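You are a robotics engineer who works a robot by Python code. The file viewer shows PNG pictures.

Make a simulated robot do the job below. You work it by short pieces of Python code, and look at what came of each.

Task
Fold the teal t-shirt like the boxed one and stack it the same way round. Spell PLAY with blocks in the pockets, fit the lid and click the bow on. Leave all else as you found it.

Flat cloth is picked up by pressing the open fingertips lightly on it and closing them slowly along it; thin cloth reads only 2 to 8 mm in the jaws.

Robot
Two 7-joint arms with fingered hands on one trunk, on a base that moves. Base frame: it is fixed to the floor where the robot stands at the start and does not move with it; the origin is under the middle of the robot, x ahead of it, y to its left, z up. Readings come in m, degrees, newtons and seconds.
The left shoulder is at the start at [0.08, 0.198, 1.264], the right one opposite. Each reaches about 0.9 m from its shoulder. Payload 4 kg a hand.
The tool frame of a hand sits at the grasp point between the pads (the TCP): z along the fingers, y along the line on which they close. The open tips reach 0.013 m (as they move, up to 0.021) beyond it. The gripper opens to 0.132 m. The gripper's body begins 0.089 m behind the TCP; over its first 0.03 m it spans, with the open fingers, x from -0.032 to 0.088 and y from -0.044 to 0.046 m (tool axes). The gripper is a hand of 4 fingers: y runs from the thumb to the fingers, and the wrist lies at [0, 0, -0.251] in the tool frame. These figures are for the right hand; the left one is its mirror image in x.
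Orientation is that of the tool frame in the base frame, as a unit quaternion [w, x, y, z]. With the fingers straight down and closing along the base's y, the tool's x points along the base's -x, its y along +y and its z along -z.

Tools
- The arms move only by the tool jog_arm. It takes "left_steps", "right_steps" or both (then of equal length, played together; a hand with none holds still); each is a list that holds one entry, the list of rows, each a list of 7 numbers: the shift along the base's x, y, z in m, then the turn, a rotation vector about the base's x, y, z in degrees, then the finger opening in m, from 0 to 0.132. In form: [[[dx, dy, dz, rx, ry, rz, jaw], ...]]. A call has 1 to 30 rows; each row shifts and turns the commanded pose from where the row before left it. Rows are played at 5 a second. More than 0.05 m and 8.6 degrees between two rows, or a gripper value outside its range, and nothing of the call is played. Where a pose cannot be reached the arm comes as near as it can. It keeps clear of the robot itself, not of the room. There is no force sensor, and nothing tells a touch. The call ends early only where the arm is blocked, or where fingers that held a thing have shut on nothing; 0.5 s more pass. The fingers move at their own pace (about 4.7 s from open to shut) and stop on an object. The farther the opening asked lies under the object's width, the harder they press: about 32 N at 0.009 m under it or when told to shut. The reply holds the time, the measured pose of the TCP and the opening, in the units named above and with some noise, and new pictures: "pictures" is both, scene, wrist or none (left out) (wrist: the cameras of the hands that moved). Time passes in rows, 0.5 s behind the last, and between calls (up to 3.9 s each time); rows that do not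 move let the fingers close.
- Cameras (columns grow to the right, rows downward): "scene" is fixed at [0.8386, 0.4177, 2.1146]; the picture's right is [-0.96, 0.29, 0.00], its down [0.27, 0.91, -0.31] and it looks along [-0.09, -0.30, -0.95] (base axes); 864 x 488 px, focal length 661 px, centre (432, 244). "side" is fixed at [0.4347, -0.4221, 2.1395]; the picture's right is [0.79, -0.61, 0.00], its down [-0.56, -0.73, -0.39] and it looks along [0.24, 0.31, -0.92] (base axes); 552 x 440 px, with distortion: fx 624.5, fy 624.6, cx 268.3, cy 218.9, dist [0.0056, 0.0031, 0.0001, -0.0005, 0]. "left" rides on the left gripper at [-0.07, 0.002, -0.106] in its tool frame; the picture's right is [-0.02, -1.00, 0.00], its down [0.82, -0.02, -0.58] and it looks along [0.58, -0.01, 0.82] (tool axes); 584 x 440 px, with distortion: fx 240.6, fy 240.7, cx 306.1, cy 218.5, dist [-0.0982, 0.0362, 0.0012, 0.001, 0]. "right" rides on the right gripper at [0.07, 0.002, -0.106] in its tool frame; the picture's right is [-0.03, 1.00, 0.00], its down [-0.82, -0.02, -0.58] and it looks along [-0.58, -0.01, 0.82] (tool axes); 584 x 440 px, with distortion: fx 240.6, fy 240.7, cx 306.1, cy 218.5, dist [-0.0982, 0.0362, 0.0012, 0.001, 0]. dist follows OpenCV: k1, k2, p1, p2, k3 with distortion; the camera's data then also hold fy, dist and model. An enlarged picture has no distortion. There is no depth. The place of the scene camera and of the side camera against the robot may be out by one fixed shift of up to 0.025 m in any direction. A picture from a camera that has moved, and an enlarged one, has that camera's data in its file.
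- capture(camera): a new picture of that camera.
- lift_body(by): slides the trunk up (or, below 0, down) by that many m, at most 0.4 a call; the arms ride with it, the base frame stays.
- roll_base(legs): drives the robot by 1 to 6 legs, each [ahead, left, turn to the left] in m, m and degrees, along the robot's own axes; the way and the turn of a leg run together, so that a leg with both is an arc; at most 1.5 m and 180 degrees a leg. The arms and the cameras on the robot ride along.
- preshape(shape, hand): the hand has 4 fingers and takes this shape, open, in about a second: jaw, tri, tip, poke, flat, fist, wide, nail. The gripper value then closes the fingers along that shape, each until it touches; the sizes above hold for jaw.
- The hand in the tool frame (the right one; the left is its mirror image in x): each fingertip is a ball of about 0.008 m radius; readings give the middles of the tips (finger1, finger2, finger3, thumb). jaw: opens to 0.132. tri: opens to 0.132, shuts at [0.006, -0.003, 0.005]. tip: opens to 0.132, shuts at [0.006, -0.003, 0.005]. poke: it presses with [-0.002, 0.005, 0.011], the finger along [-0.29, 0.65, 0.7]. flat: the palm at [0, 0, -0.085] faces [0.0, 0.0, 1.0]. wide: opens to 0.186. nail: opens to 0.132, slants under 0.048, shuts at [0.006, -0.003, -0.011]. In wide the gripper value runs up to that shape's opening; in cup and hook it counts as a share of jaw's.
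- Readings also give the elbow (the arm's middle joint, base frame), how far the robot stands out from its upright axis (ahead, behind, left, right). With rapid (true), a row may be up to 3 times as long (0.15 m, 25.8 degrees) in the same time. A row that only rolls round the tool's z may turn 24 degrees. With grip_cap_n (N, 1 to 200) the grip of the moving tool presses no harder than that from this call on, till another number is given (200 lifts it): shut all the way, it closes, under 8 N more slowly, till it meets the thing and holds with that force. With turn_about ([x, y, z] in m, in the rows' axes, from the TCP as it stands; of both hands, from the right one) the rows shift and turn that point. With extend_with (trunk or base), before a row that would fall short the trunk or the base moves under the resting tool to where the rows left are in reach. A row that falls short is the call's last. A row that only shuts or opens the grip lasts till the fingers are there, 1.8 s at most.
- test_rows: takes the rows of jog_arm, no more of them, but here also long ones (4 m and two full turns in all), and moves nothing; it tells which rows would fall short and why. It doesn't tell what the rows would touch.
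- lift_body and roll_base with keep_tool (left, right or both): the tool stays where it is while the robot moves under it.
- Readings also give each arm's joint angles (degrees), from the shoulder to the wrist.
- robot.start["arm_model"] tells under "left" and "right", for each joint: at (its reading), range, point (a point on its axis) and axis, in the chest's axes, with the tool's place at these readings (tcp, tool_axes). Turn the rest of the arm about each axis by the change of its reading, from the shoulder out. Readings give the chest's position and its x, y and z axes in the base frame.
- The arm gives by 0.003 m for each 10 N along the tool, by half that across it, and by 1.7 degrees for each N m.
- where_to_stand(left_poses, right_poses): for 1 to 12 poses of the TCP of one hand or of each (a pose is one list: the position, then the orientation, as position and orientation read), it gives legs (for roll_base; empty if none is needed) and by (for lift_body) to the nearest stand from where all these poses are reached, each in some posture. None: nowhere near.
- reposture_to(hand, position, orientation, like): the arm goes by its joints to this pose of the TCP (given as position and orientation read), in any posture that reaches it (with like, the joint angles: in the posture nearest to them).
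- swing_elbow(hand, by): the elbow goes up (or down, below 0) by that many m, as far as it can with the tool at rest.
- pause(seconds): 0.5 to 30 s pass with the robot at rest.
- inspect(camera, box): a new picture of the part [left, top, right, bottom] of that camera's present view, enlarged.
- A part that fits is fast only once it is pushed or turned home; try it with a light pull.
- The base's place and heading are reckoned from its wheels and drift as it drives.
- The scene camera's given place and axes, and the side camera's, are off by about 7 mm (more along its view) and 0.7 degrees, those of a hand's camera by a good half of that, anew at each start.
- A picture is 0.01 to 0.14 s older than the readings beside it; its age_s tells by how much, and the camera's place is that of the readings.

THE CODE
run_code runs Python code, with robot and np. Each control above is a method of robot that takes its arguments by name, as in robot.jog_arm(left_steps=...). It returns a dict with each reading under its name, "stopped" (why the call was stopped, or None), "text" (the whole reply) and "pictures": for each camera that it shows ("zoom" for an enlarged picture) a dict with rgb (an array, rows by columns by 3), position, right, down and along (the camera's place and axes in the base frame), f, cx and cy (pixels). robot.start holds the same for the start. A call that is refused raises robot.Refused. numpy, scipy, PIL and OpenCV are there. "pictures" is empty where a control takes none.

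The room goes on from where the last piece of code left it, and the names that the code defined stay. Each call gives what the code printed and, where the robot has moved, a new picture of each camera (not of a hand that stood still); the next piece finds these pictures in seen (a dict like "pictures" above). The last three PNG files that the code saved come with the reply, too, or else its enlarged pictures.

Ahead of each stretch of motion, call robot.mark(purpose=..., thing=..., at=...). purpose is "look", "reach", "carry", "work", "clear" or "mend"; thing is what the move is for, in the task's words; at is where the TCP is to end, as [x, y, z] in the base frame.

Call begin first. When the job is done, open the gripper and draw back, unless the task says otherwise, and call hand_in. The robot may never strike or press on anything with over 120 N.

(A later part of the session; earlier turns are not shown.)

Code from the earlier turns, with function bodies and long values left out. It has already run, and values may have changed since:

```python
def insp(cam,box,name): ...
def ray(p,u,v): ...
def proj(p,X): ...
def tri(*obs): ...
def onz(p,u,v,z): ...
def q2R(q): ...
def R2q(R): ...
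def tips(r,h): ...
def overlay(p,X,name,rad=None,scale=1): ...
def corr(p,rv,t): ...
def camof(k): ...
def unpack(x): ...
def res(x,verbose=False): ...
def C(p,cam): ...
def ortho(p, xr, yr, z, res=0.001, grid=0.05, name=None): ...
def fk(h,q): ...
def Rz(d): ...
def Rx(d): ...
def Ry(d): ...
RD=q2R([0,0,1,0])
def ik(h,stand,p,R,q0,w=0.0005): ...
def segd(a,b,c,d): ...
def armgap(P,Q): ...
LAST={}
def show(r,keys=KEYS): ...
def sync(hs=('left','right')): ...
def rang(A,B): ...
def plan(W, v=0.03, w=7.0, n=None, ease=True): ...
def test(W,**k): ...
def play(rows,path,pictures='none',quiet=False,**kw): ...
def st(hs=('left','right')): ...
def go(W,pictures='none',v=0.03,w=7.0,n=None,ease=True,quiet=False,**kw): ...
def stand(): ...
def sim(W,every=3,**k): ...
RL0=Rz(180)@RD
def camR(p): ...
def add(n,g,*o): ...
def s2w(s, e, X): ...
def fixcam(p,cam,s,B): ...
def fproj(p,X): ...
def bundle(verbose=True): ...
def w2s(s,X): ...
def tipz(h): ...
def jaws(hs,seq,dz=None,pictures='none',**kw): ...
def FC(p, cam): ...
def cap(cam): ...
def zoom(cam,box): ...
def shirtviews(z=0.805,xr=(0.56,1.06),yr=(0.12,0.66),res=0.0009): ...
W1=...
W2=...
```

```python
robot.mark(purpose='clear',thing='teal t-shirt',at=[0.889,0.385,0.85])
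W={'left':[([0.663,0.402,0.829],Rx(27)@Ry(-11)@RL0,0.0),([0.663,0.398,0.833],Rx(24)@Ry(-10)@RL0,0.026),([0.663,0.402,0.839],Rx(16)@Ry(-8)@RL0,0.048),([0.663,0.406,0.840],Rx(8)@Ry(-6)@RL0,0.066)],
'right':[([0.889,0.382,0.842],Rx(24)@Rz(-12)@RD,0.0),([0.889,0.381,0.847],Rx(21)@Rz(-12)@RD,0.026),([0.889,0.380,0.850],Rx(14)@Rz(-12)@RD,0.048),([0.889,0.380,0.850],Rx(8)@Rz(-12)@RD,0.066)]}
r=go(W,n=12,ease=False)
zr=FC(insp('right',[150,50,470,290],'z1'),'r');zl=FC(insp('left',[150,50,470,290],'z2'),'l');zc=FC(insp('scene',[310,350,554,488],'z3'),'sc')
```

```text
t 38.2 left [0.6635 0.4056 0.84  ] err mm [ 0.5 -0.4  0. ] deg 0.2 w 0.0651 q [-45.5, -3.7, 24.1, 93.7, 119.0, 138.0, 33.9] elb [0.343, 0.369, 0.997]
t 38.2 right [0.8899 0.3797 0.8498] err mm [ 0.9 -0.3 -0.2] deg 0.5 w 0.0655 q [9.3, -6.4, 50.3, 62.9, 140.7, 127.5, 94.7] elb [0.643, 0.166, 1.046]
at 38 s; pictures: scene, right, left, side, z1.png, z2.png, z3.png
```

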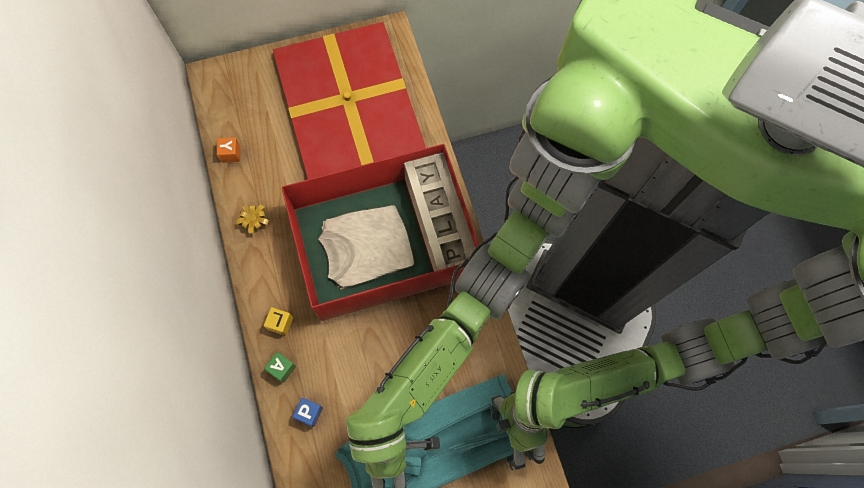

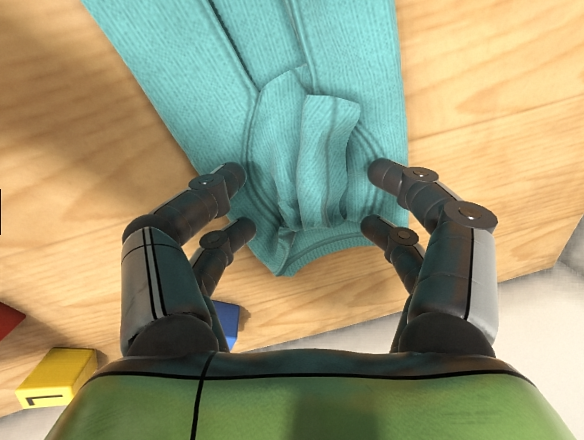

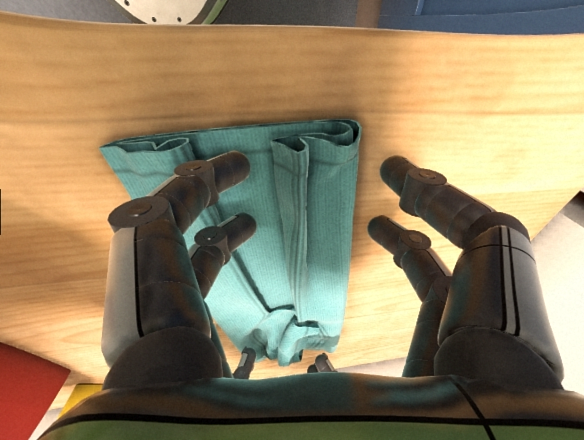

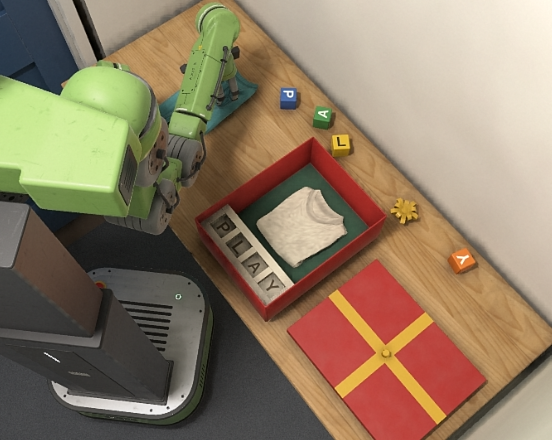

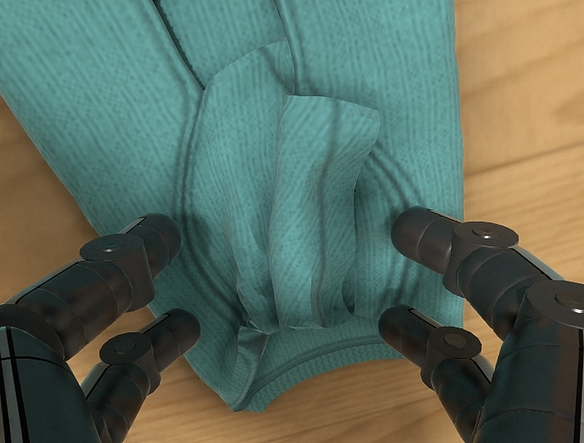

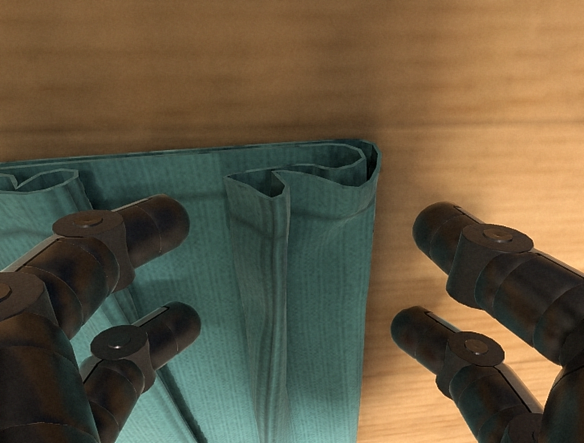

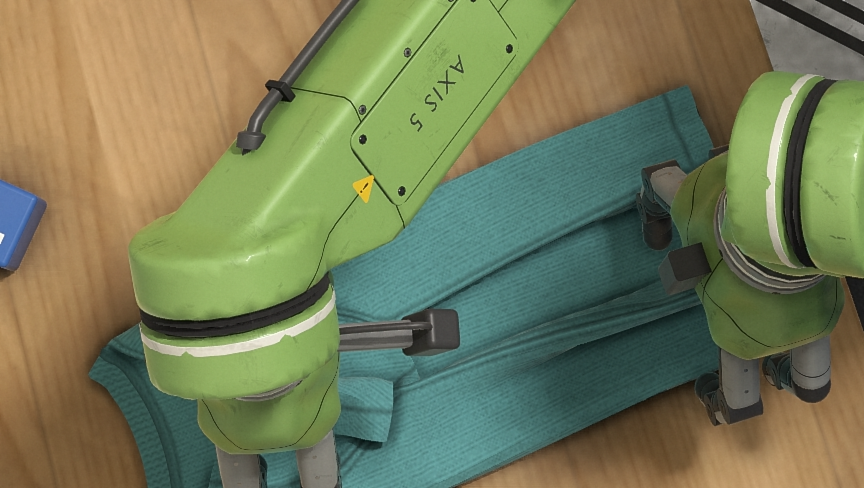

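```python
zl2=FC(insp('left',[230,290,350,380],'z1'),'l');zs=FC(insp('side',[185,55,277,129],'z2'),'sd')
shirtviews(z=0.81)
print(tri((zr,381,108),(zc,385,446)),tri((zr,288,95),(zc,394,380)))
print(tips(LAST,'right'))
```

```text
(array([0.85  , 0.4251, 0.8201]), [0.0009, 0.0009]) (array([0.8367, 0.3953, 0.8305]), [0.0004, 0.0004])
[[0.8809 0.4225 0.8502]
 [0.9162 0.4156 0.8487]
 [0.8995 0.3382 0.838 ]
 [0.8642 0.3449 0.8388]]
at 38 s; pictures: z1.png, z2.png, o.png
```

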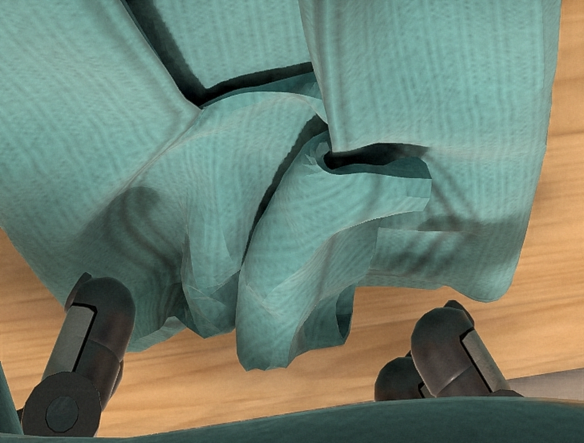

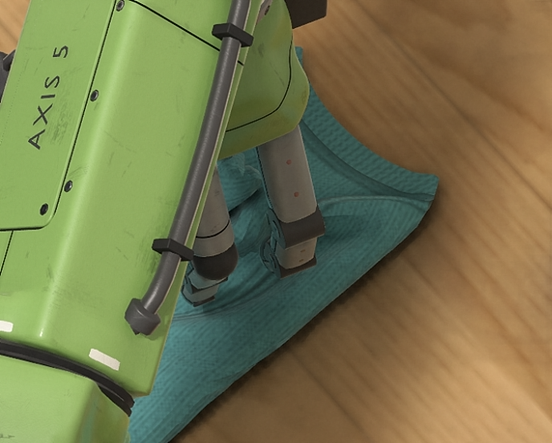

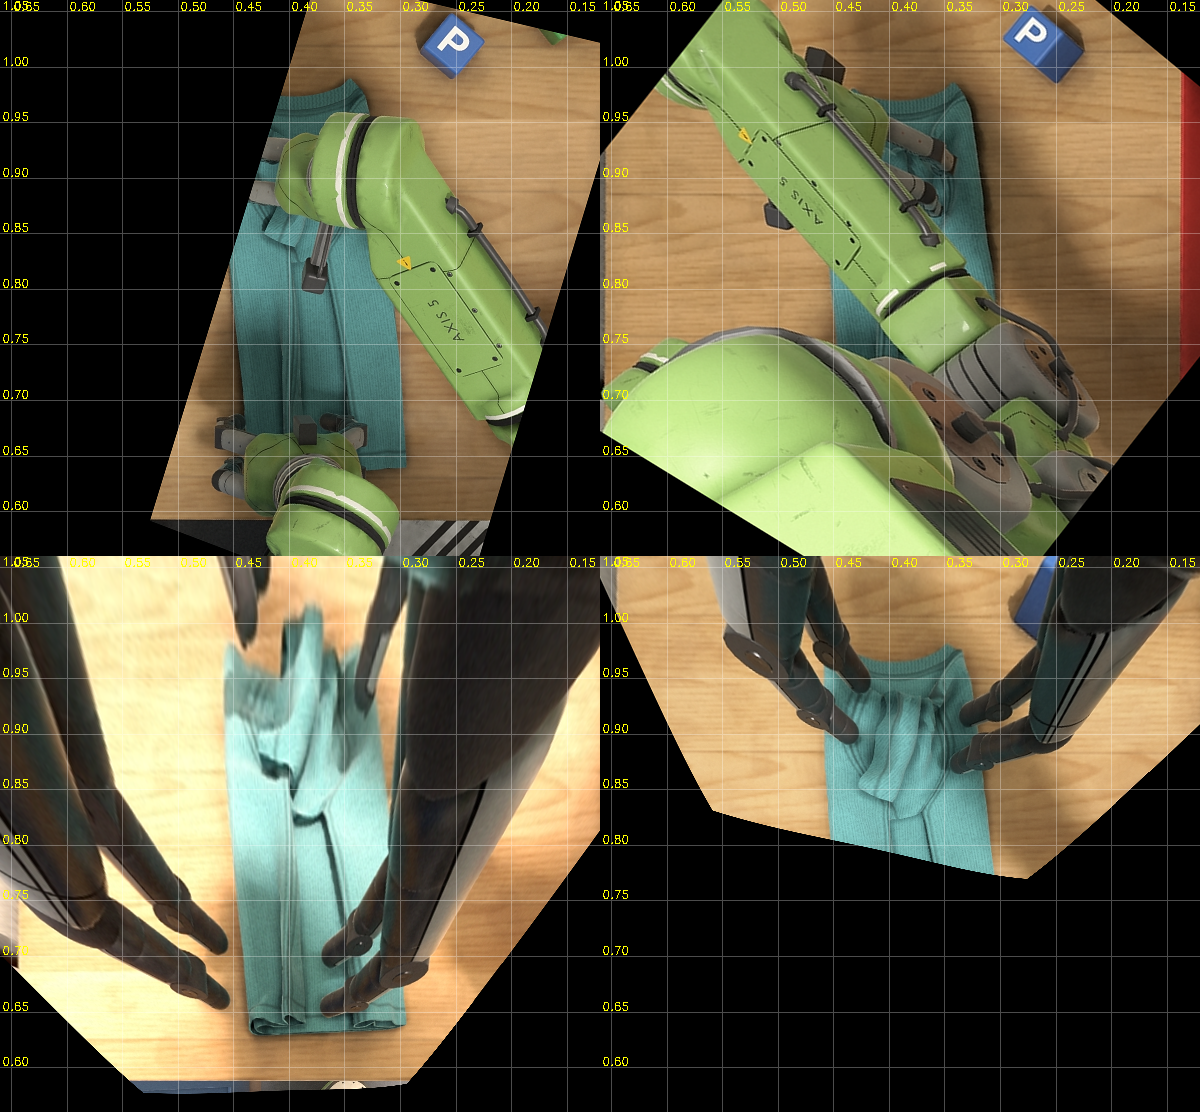

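```python
print('lower corner',tri((zr,381,108),(zl2,431,180)))
print('upper corner',tri((zr,350,322),(zl2,348,342)))
print('crest far',tri((zr,280,327),(zl2,245,368)))
print('first sleeve corner',tri((zr,290,41),(zl2,325,100)))
print('first sleeve far',tri((zr,262,333),(zl2,205,337)))
print('armpit',tri((zr,203,90),(zl2,197,107)))
```

```text
lower corner (array([0.8479, 0.4233, 0.8261]), [0.0004, 0.0004])
upper corner (array([0.9197, 0.4016, 0.8353]), [0.0013, 0.0013])
crest far (array([0.9082, 0.3744, 0.8415]), [0.0009, 0.0009])
first sleeve corner (array([0.8243, 0.4001, 0.8154]), [0.0012, 0.0012])
first sleeve far (array([0.917 , 0.365 , 0.8301]), [0.0002, 0.0002])
armpit (array([0.8307, 0.3704, 0.8099]), [0.0007, 0.0007])
at 38 s; pictures: none, as the robot has not moved
```

```python
robot.mark(purpose='work',thing='teal t-shirt',at=[0.86,0.31,0.853])
RB=Rz(-17)@Rx(-8)@RD
W={'left':[([0.655,0.425,0.86],Rx(3)@Rz(177)@RD,0.08),([0.645,0.45,0.885],Rz(170)@RD,0.095),([0.63,0.485,0.91],Rz(160)@RD,0.11),([0.615,0.52,0.935],Rz(150)@RD,0.125),([0.60,0.55,0.95],Rz(140)@RD,0.132)],
'right':[([0.876,0.396,0.853],Rz(-15)@Rx(-3)@RD,0.078),([0.869,0.396,0.840],RB,0.08),([0.863,0.365,0.843],RB,0.08),([0.857,0.335,0.850],RB,0.08),([0.851,0.300,0.854],RB,0.08)]}
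sim(W,v=0.016)
r=go(W,v=0.016)
shirtviews(z=0.81)
```

```text
0 l [-45.  -4.  24.  94. 119. 138.  34.] e0.000/0.0 elb[0.34 0.37 1.  ] r [  9.  -6.  50.  63. 141. 127.  95.] e0.000/0.0 elb[0.65 0.17 1.05] gap 0.067
3 l [-38.  -6.  38.  83. 113. 153.  14.] e0.000/0.0 elb[0.36 0.38 1.02] r [  2.   1.  51.  51. 127. 136.  98.] e0.000/0.0 elb[0.66 0.2  1.07] gap 0.056
6 l [-32. -13.  54.  76. 111. 158.  -6.] e0.000/0.0 elb[0.36 0.39 1.04] r [  0.   3.  50.  48. 124. 138.  99.] e0.000/0.0 elb[0.66 0.21 1.07] gap 0.090
9 l [-26. -19.  67.  69. 110. 160. -24.] e0.000/0.0 elb[0.35 0.4  1.06] r [  3.  -6.  57.  52. 121. 141.  94.] e0.000/0.0 elb[0.64 0.18 1.06] gap 0.142
12 l [-20. -23.  78.  61. 110. 159. -41.] e0.000/0.0 elb[0.35 0.41 1.09] r [  6. -15.  63.  55. 119. 143.  89.] e0.000/0.0 elb[0.63 0.16 1.06] gap 0.198
14 l [-17. -24.  82.  59. 111. 159. -48.] e0.000/0.0 elb[0.35 0.41 1.1 ] r [  8. -19.  66.  57. 118. 144.  86.] e0.000/0.0 elb[0.62 0.15 1.06] gap 0.226
t 41.3 left [0.5996 0.55   0.9498] err mm [-0.4  0.  -0.2] deg 0.3 w 0.1319 q [-17.3, -22.6, 78.7, 61.0, 109.2, 160.5, -49.1] elb [0.345, 0.413, 1.095]
t 41.3 right [0.8513 0.3005 0.8535] err mm [ 0.3  0.5 -0.5] deg 0.1 w 0.0801 q [8.3, -17.0, 61.1, 61.3, 116.5, 145.7, 84.3] elb [0.618, 0.149, 1.057]
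at 41 s; pictures: scene, right, left, side, o.png
```

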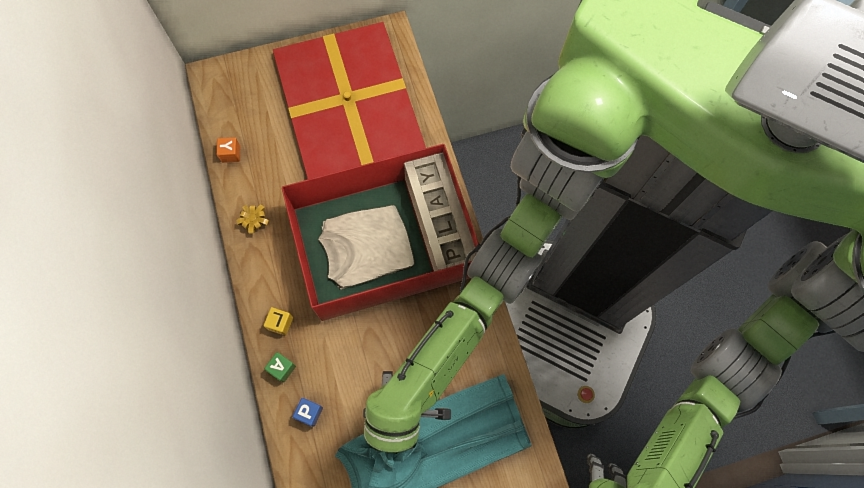

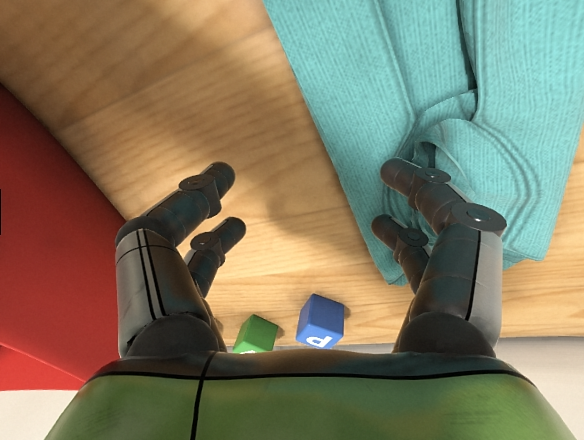

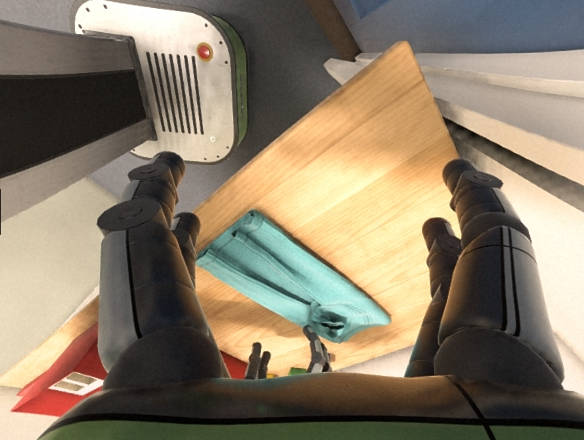

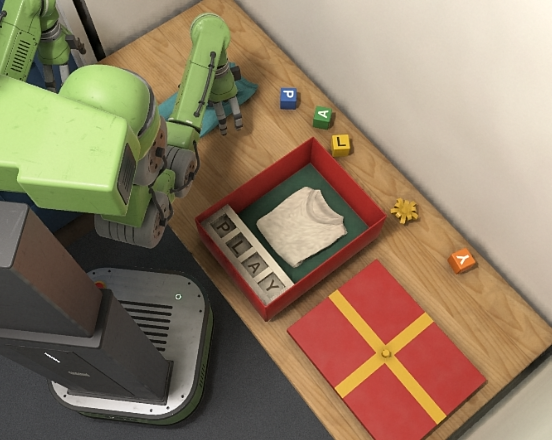

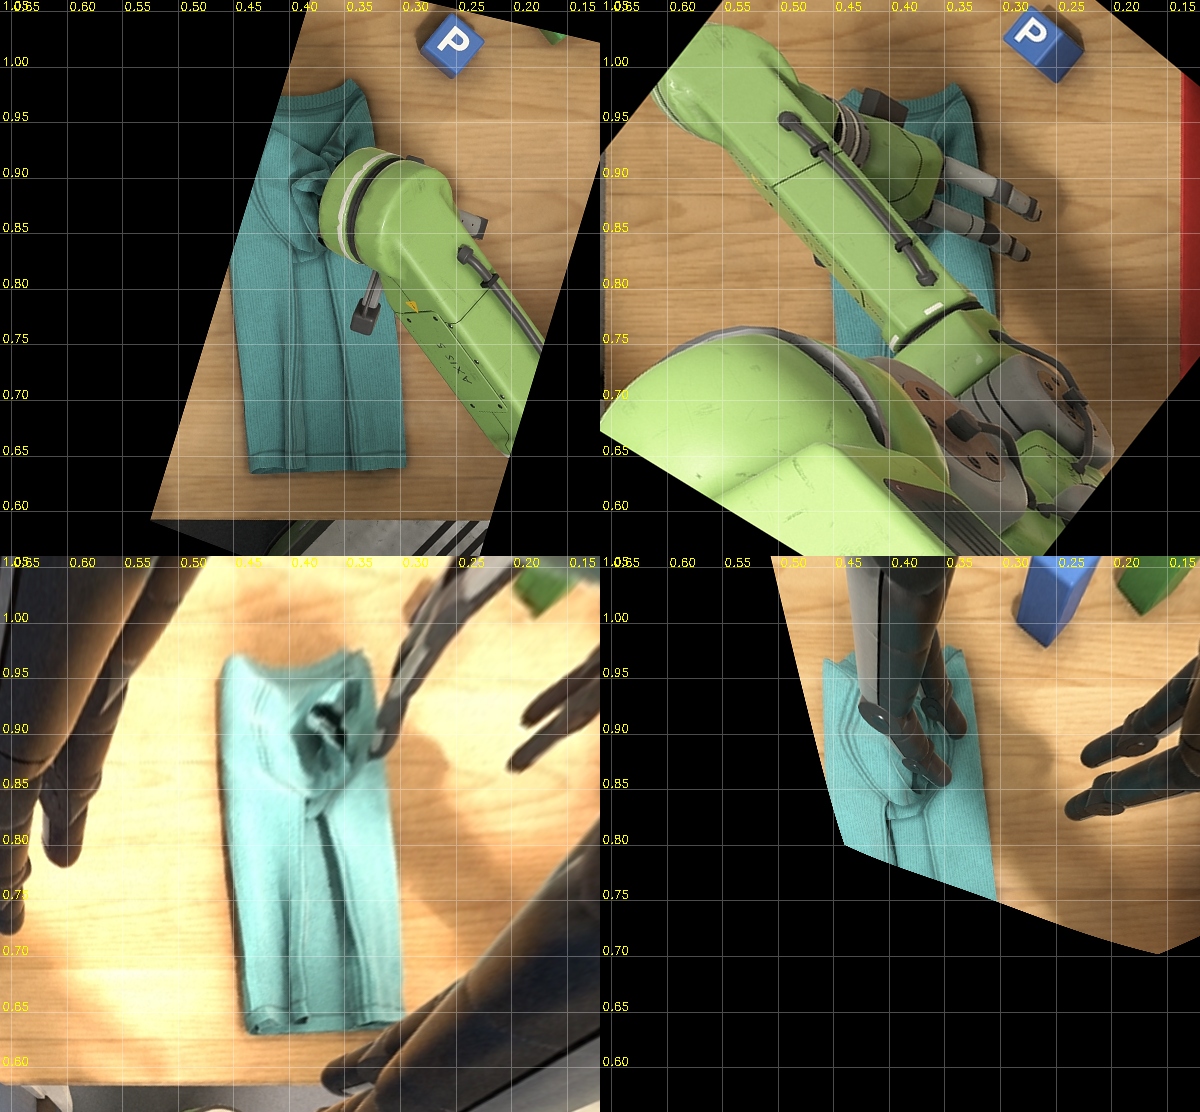

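```python
zl=FC(insp('left',[280,280,400,365],'z1'),'l');zr=FC(insp('right',[350,70,570,290],'z2'),'r');zc=FC(insp('scene',[325,407,469,488],'z3'),'sc')
```

```text
at 41 s; pictures: z1.png, z2.png, z3.png
```

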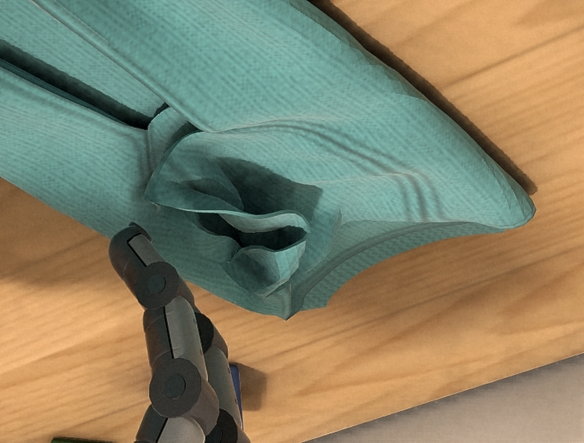

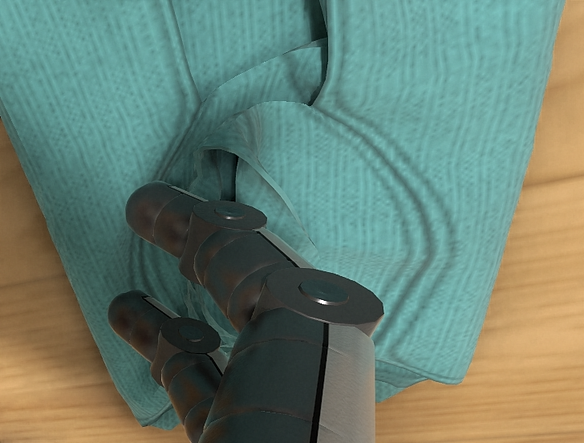

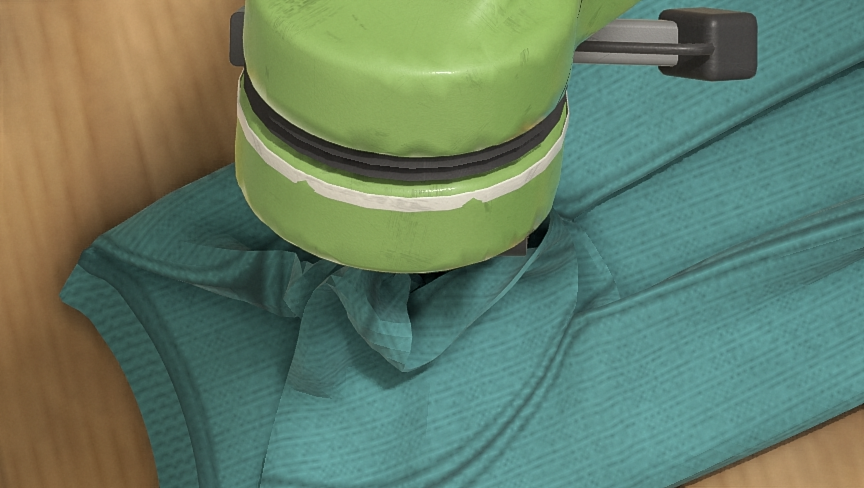

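```python
def epi(p,u,v,q,zs=(0.82,0.83,0.84,0.85,0.86)):
    for z in zs:
        X=onz(p,u,v,z);print('  ',X,[proj(qq,X)[0].round(0).tolist() for qq in q])
print('hood tip');epi(zc,406,371,[zl,zr])
print('upper');epi(zc,330,283,[zl,zr])
print('lower corner');epi(zr,203,148,[zl,zc])
print(tips(LAST,'right'))
```

```text
hood tip
   [0.8925 0.398  0.82  ] [[304.0, 203.0], [307.0, 270.0]]
   [0.8921 0.398  0.83  ] [[307.0, 228.0], [320.0, 285.0]]
   [0.8916 0.3981 0.84  ] [[309.0, 254.0], [336.0, 302.0]]
   [0.8911 0.3981 0.85  ] [[312.0, 281.0], [353.0, 321.0]]
   [0.8907 0.3982 0.86  ] [[316.0, 309.0], [373.0, 343.0]]
upper
   [0.9078 0.3665 0.82  ] [[257.0, 248.0], [209.0, 320.0]]
   [0.9072 0.3668 0.83  ] [[260.0, 272.0], [217.0, 336.0]]
   [0.9066 0.3671 0.84  ] [[262.0, 298.0], [226.0, 353.0]]
   [0.906  0.3674 0.85  ] [[264.0, 324.0], [236.0, 373.0]]
   [0.9055 0.3677 0.86  ] [[266.0, 352.0], [247.0, 395.0]]
lower corner
   [0.8414 0.3685 0.82  ] [[158.0, 169.0], [539.0, 223.0]]
   [0.8376 0.3664 0.83  ] [[147.0, 191.0], [549.0, 212.0]]
   [0.8339 0.3643 0.84  ] [[136.0, 215.0], [558.0, 200.0]]
   [0.8301 0.3622 0.85  ] [[125.0, 240.0], [568.0, 189.0]]
   [0.8263 0.3602 0.86  ] [[113.0, 267.0], [578.0, 177.0]]
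[[0.8481 0.3494 0.8419]
 [0.8822 0.3392 0.8402]
 [0.8552 0.25   0.855 ]
 [0.8198 0.2603 0.8542]]
at 41 s; pictures: none, as the robot has not moved
```

```python
RH=Rz(94)@RD
W={'right':[([0.82,0.305,0.875],Rz(5)@Rx(-5)@RD,0.068),([0.72,0.345,0.88],Rz(60)@RD,0.042),([0.662,0.368,0.84],RH,0.032)]}
sim(W)
robot.mark(purpose='reach',thing='teal t-shirt',at=[0.662,0.368,0.813])
r=go(W)
shirtviews(z=0.806)
```

```text
0 r [  8. -17.  61.  61. 117. 146.  84.] e0.000/0.0 elb[0.62 0.15 1.06] gap 0.226
3 r [  6. -24.  67.  64. 117. 146.  73.] e0.000/0.0 elb[0.6  0.14 1.06] gap 0.212
6 r [  2. -32.  72.  69. 120. 143.  59.] e0.000/0.0 elb[0.58 0.12 1.07] gap 0.188
9 r [ -3. -38.  75.  72. 123. 141.  47.] e0.000/0.0 elb[0.56 0.11 1.07] gap 0.160
12 r [ -8. -42.  76.  74. 126. 139.  36.] e0.000/0.0 elb[0.55 0.1  1.07] gap 0.134
15 r [-15. -45.  77.  75. 129. 135.  26.] e0.000/0.0 elb[0.54 0.09 1.07] gap 0.108
18 r [-21. -44.  73.  74. 134. 129.  18.] e0.000/0.0 elb[0.54 0.09 1.06] gap 0.085
19 r [-22. -44.  73.  74. 134. 128.  17.] e0.000/0.0 elb[0.54 0.09 1.06] gap 0.082
t 46.1 right [0.6624 0.3683 0.8397] err mm [ 0.4  0.3 -0.3] deg 0.3 w 0.0315 q [-21.3, -43.8, 71.0, 75.0, 134.3, 127.7, 17.6] elb [0.541, 0.086, 1.062]
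at 46 s; pictures: scene, right, side, o.png
```

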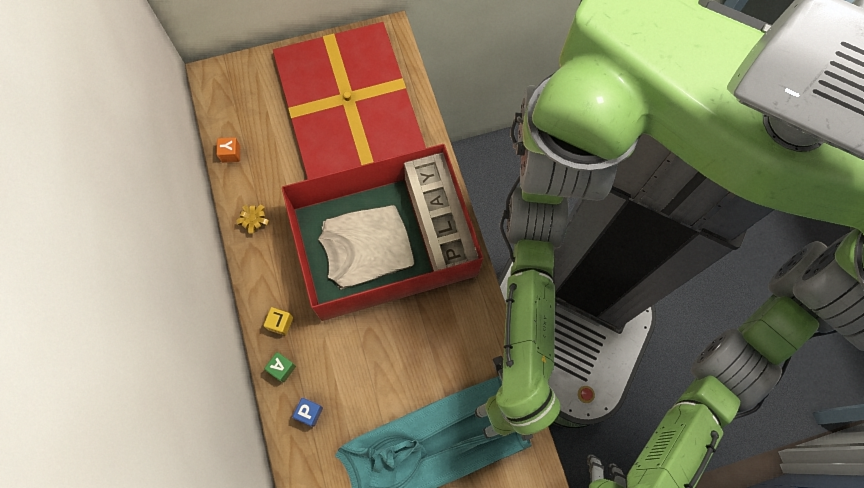

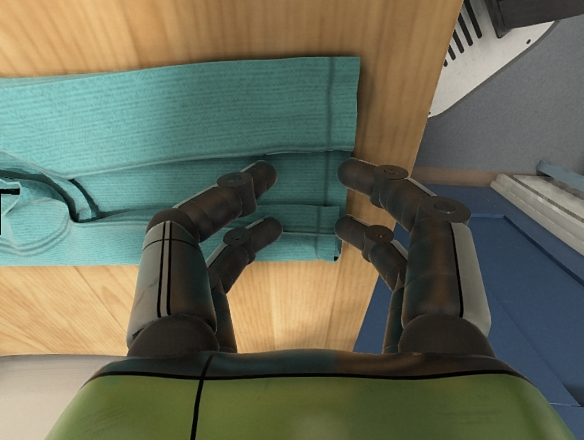

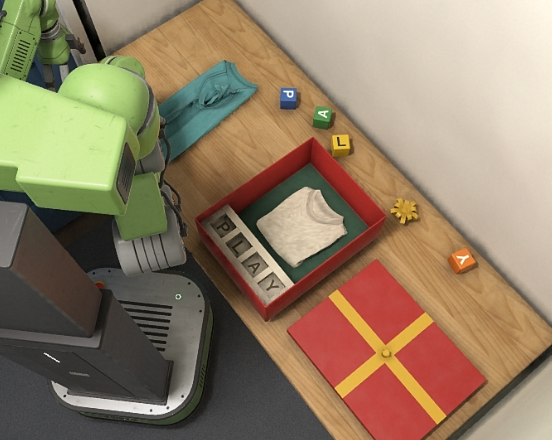

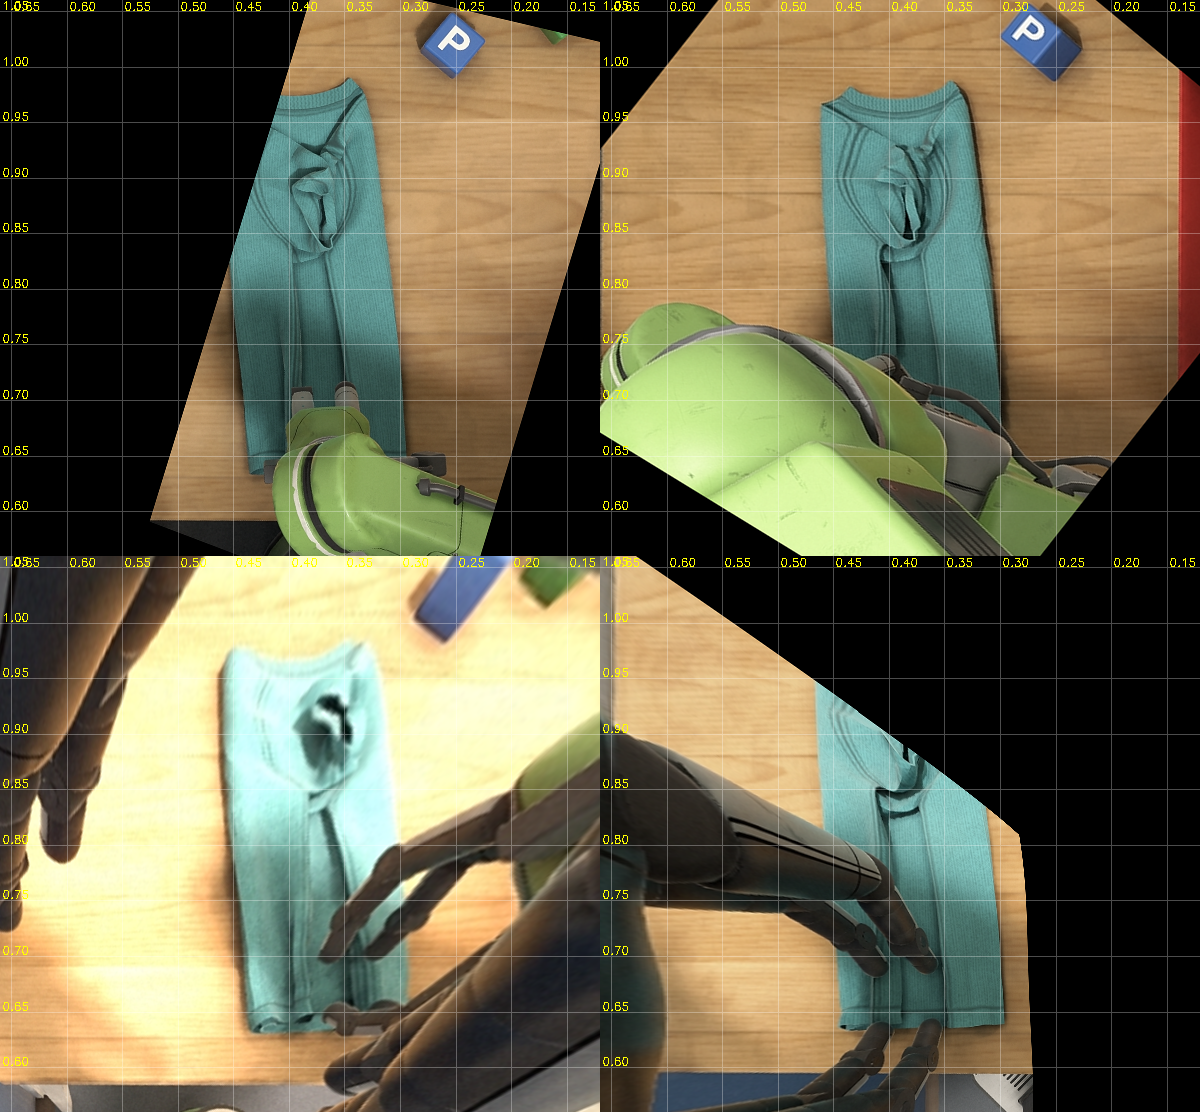

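```python
r=go({'right':[([0.664,0.370,0.8132],None,None)]},n=3,ease=False)
robot.mark(purpose='work',thing='teal t-shirt',at=[0.93,0.39,0.85])
r=jaws(('right',),[0.028,0.024,0.020,0.016,0.012,0.0])
print(LAST['right_fingertips'])
a=insp('right',[150,30,470,290],'z1');b=insp('left',[170,180,400,350],'z2');shirtviews(z=0.806)
```

```text
t 47.2 right [0.6646 0.3711 0.8164] err mm [0.6 1.1 3.2] deg 0.5 w 0.0318 q [-20.9, -40.8, 66.3, 73.9, 137.4, 122.9, 20.2] elb [0.542, 0.088, 1.053]
t 49.8 right [0.6649 0.3708 0.8137] err mm [0.9 0.8 0.5] deg 0.4 w 0.0123 q [-21.0, -40.8, 66.0, 73.9, 137.4, 122.7, 20.5] elb [0.542, 0.087, 1.053]
[[0.018, 0.0071, 0.0028], [-0.0174, 0.009, 0.0024], [-0.0184, -0.0082, 0.0012], [0.0187, -0.0093, 0.0019]]
at 50 s; pictures: scene, right, side, z1.png, z2.png, o.png
```

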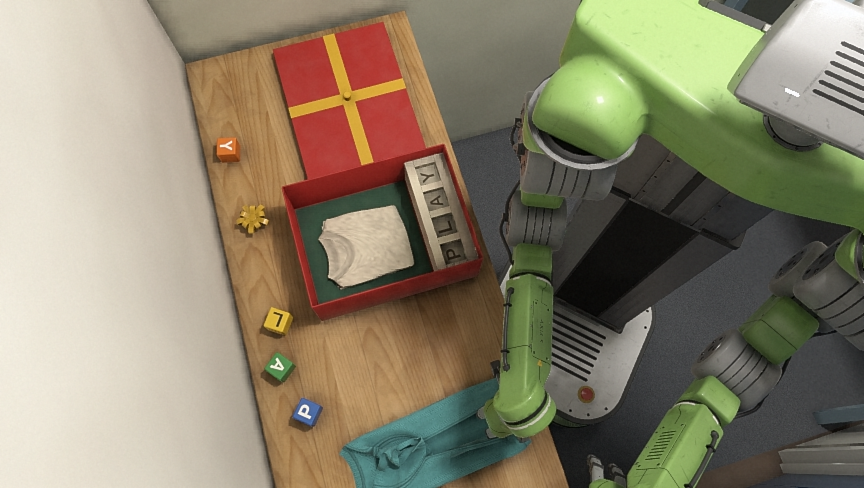

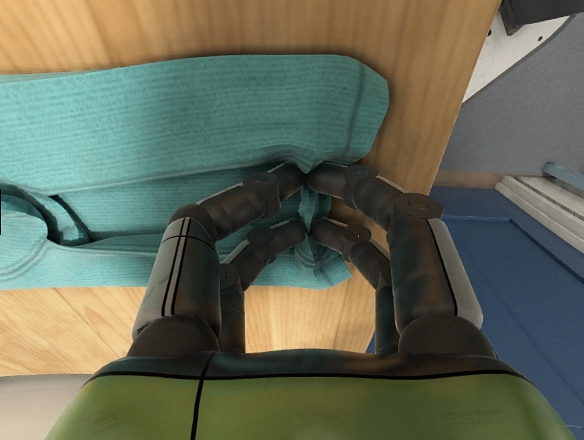

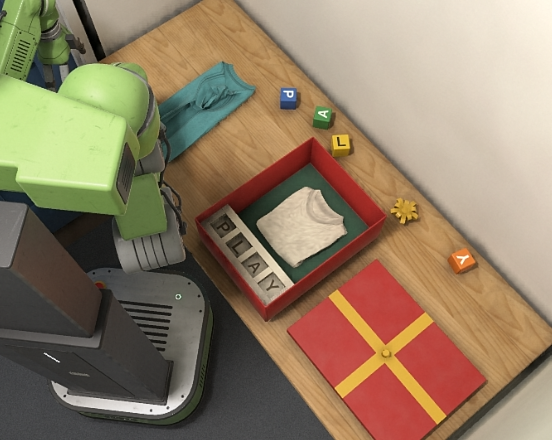

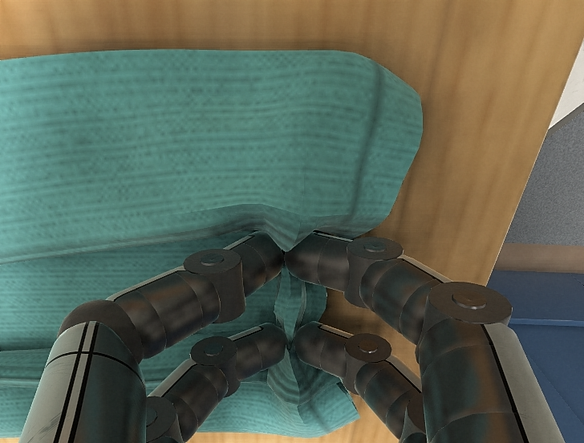

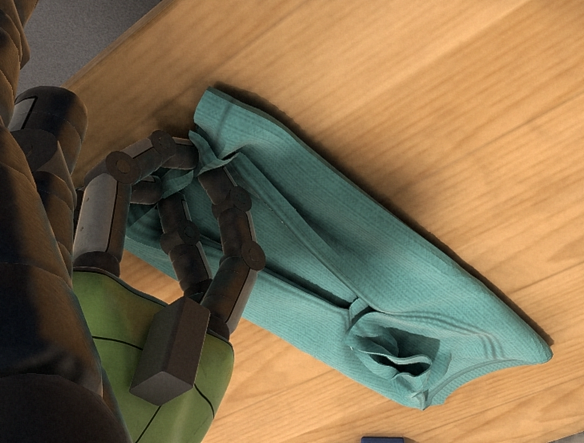

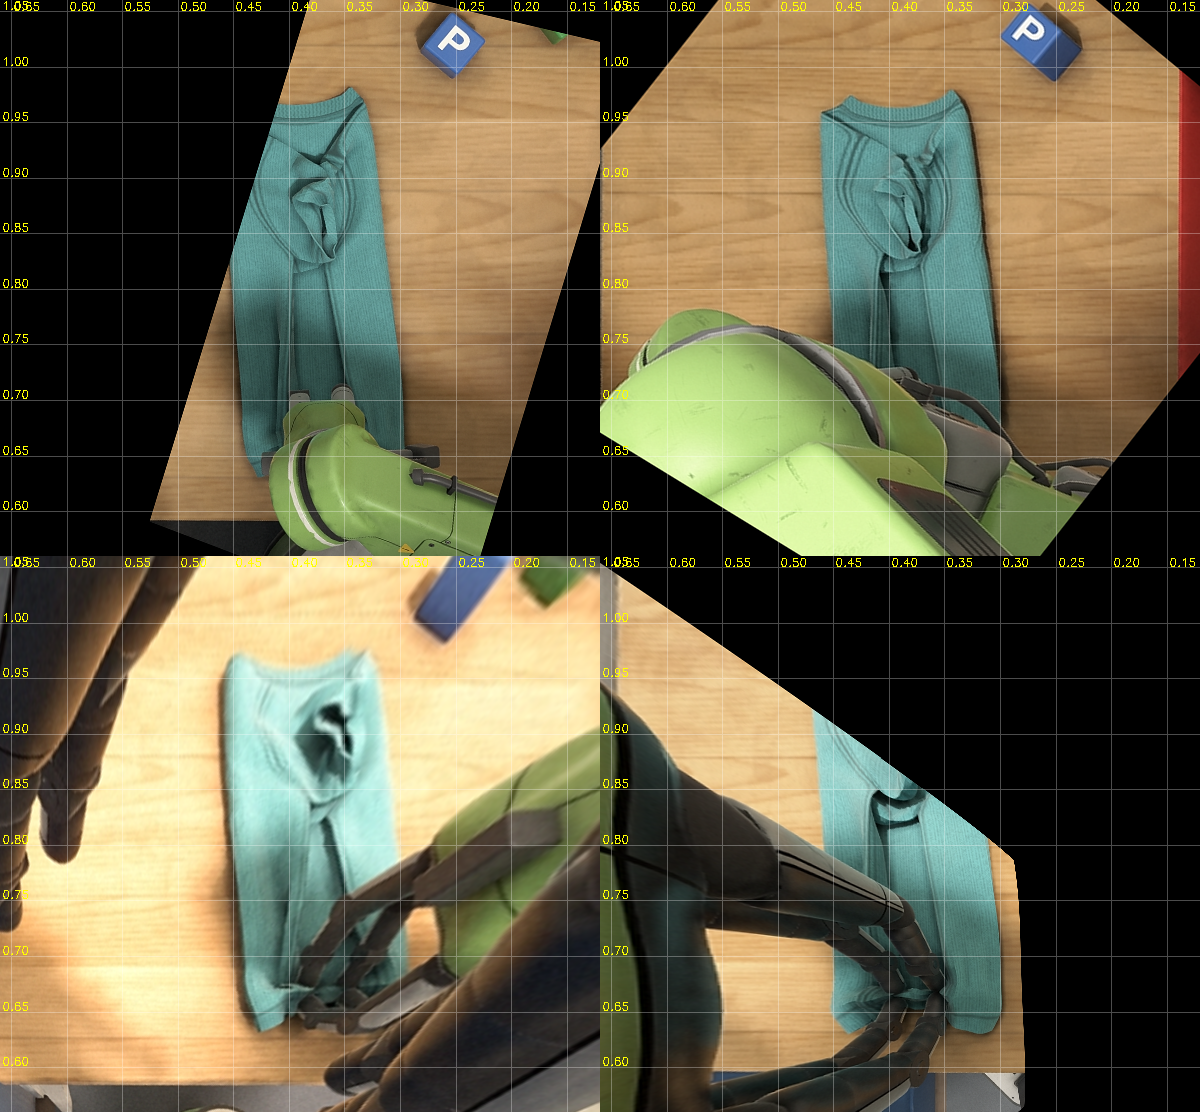

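```python
def RL(lean,yaw=94): return Rz(yaw-90)@Ry(lean)@Rz(90)@RD
W={'right':[([0.678,0.3715,0.85],RL(2),0),([0.725,0.375,0.895],RL(6),0),([0.79,0.380,0.918],RL(11),0),([0.85,0.385,0.908],RL(15),0)]}
sim(W,v=0.02)
r=go(W,v=0.02)
a=insp('right',[100,0,500,320],'z1');b=insp('left',[200,200,430,370],'z2');shirtviews(z=0.806)
```

```text
0 r [-21. -40.  66.  73. 137. 123.  20.] e0.000/0.0 elb[0.54 0.09 1.05] gap 0.081
3 r [-17. -41.  74.  70. 134. 132.  11.] e0.000/0.0 elb[0.55 0.1  1.07] gap 0.088
6 r [ -9. -37.  84.  59. 130. 141.  -2.] e0.000/0.0 elb[0.57 0.13 1.09] gap 0.110
9 r [ -2. -25.  87.  44. 128. 147. -14.] e0.000/0.0 elb[0.61 0.16 1.12] gap 0.146
12 r [  5.  -8.  80.  31. 128. 148. -21.] e0.000/0.0 elb[0.65 0.19 1.13] gap 0.191
14 r [  7.  -1.  73.  27. 130. 147. -22.] e0.000/0.0 elb[0.68 0.2  1.13] gap 0.212
t 56.3 right [0.8515 0.3852 0.9077] err mm [ 1.5  0.2 -0.3] deg 0.5 w 0.0123 q [7.0, -1.6, 73.5, 29.0, 129.4, 147.4, -22.2] elb [0.673, 0.196, 1.13]
at 57 s; pictures: scene, right, side, z1.png, z2.png, o.png
```

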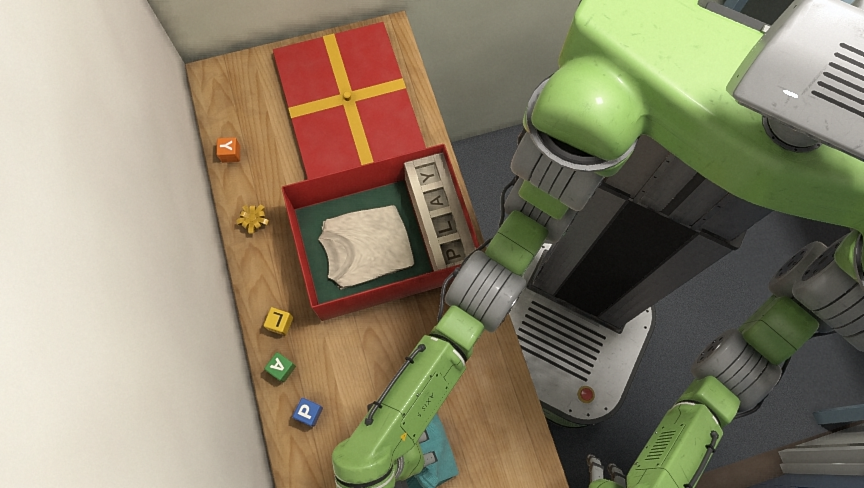

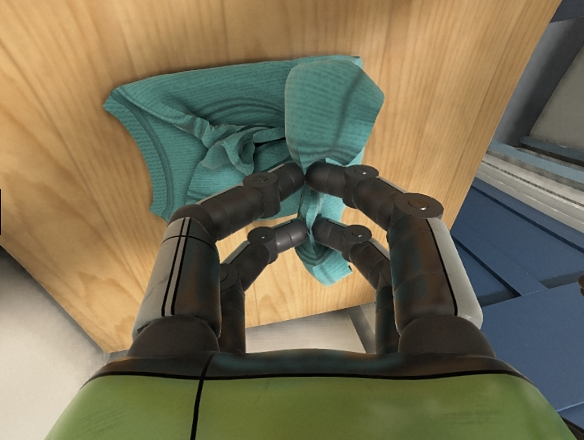

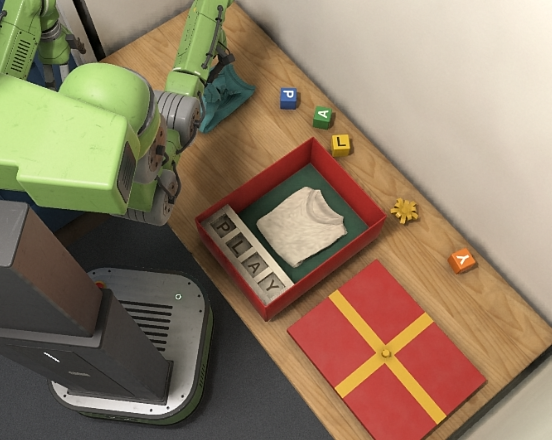

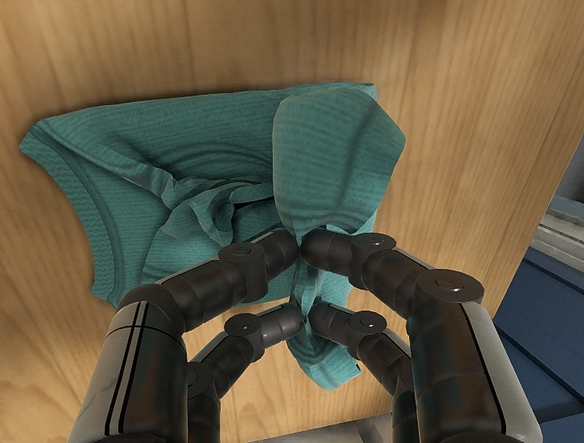

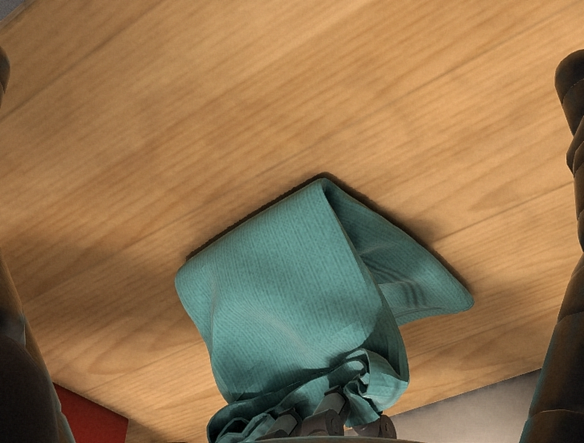

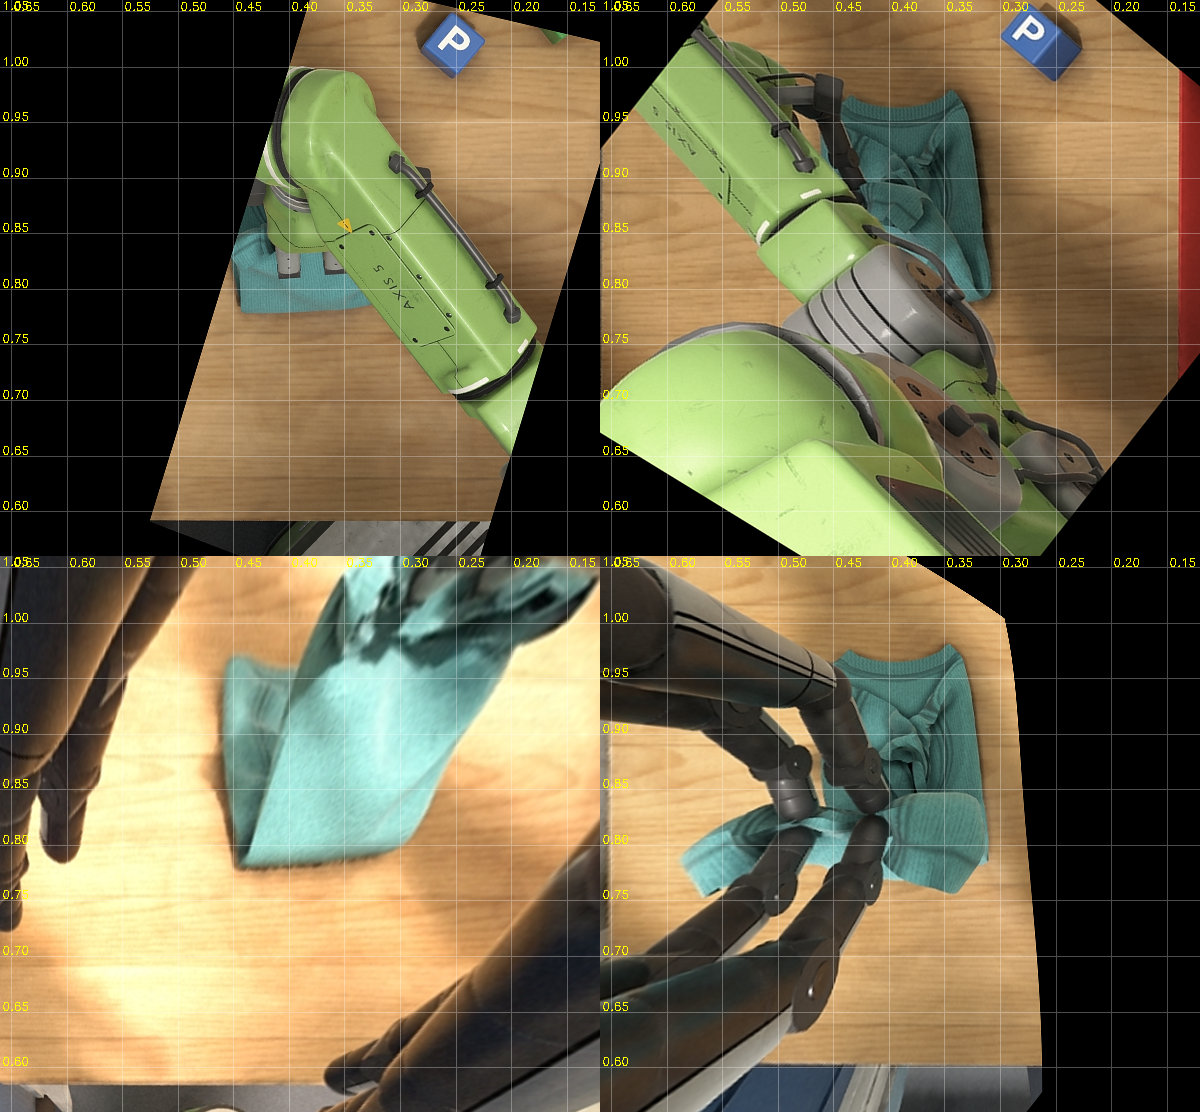

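```python
W={'right':[([0.885,0.387,0.885],RL(17),0),([0.911,0.389,0.855],RL(19),0)]}
r=go(W,v=0.018)
robot.mark(purpose='clear',thing='teal t-shirt',at=[0.915,0.389,0.875])
W={'right':[([0.913,0.389,0.858],RL(17),0.026),([0.915,0.389,0.866],RL(11),0.048),([0.915,0.389,0.874],RL(4),0.066)]}
r=go(W,n=10,ease=False)
zr=FC(insp('right',[100,0,500,320],'z1'),'r');zl=FC(insp('left',[250,240,420,370],'z2'),'l');shirtviews(z=0.81)
```

```text
t 58.5 right [0.9125 0.3897 0.8544] err mm [ 1.5  0.7 -0.6] deg 0.5 w 0.0123 q [11.7, 22.4, 44.8, 23.1, 139.8, 134.5, -18.7] elb [0.737, 0.222, 1.129]
t 61.0 right [0.9167 0.3891 0.8741] err mm [1.7 0.1 0.1] deg 0.6 w 0.0651 q [8.4, 5.0, 57.5, 38.5, 135.1, 130.5, -13.4] elb [0.687, 0.201, 1.103]
at 61 s; pictures: scene, right, side, z1.png, z2.png, o.png
```

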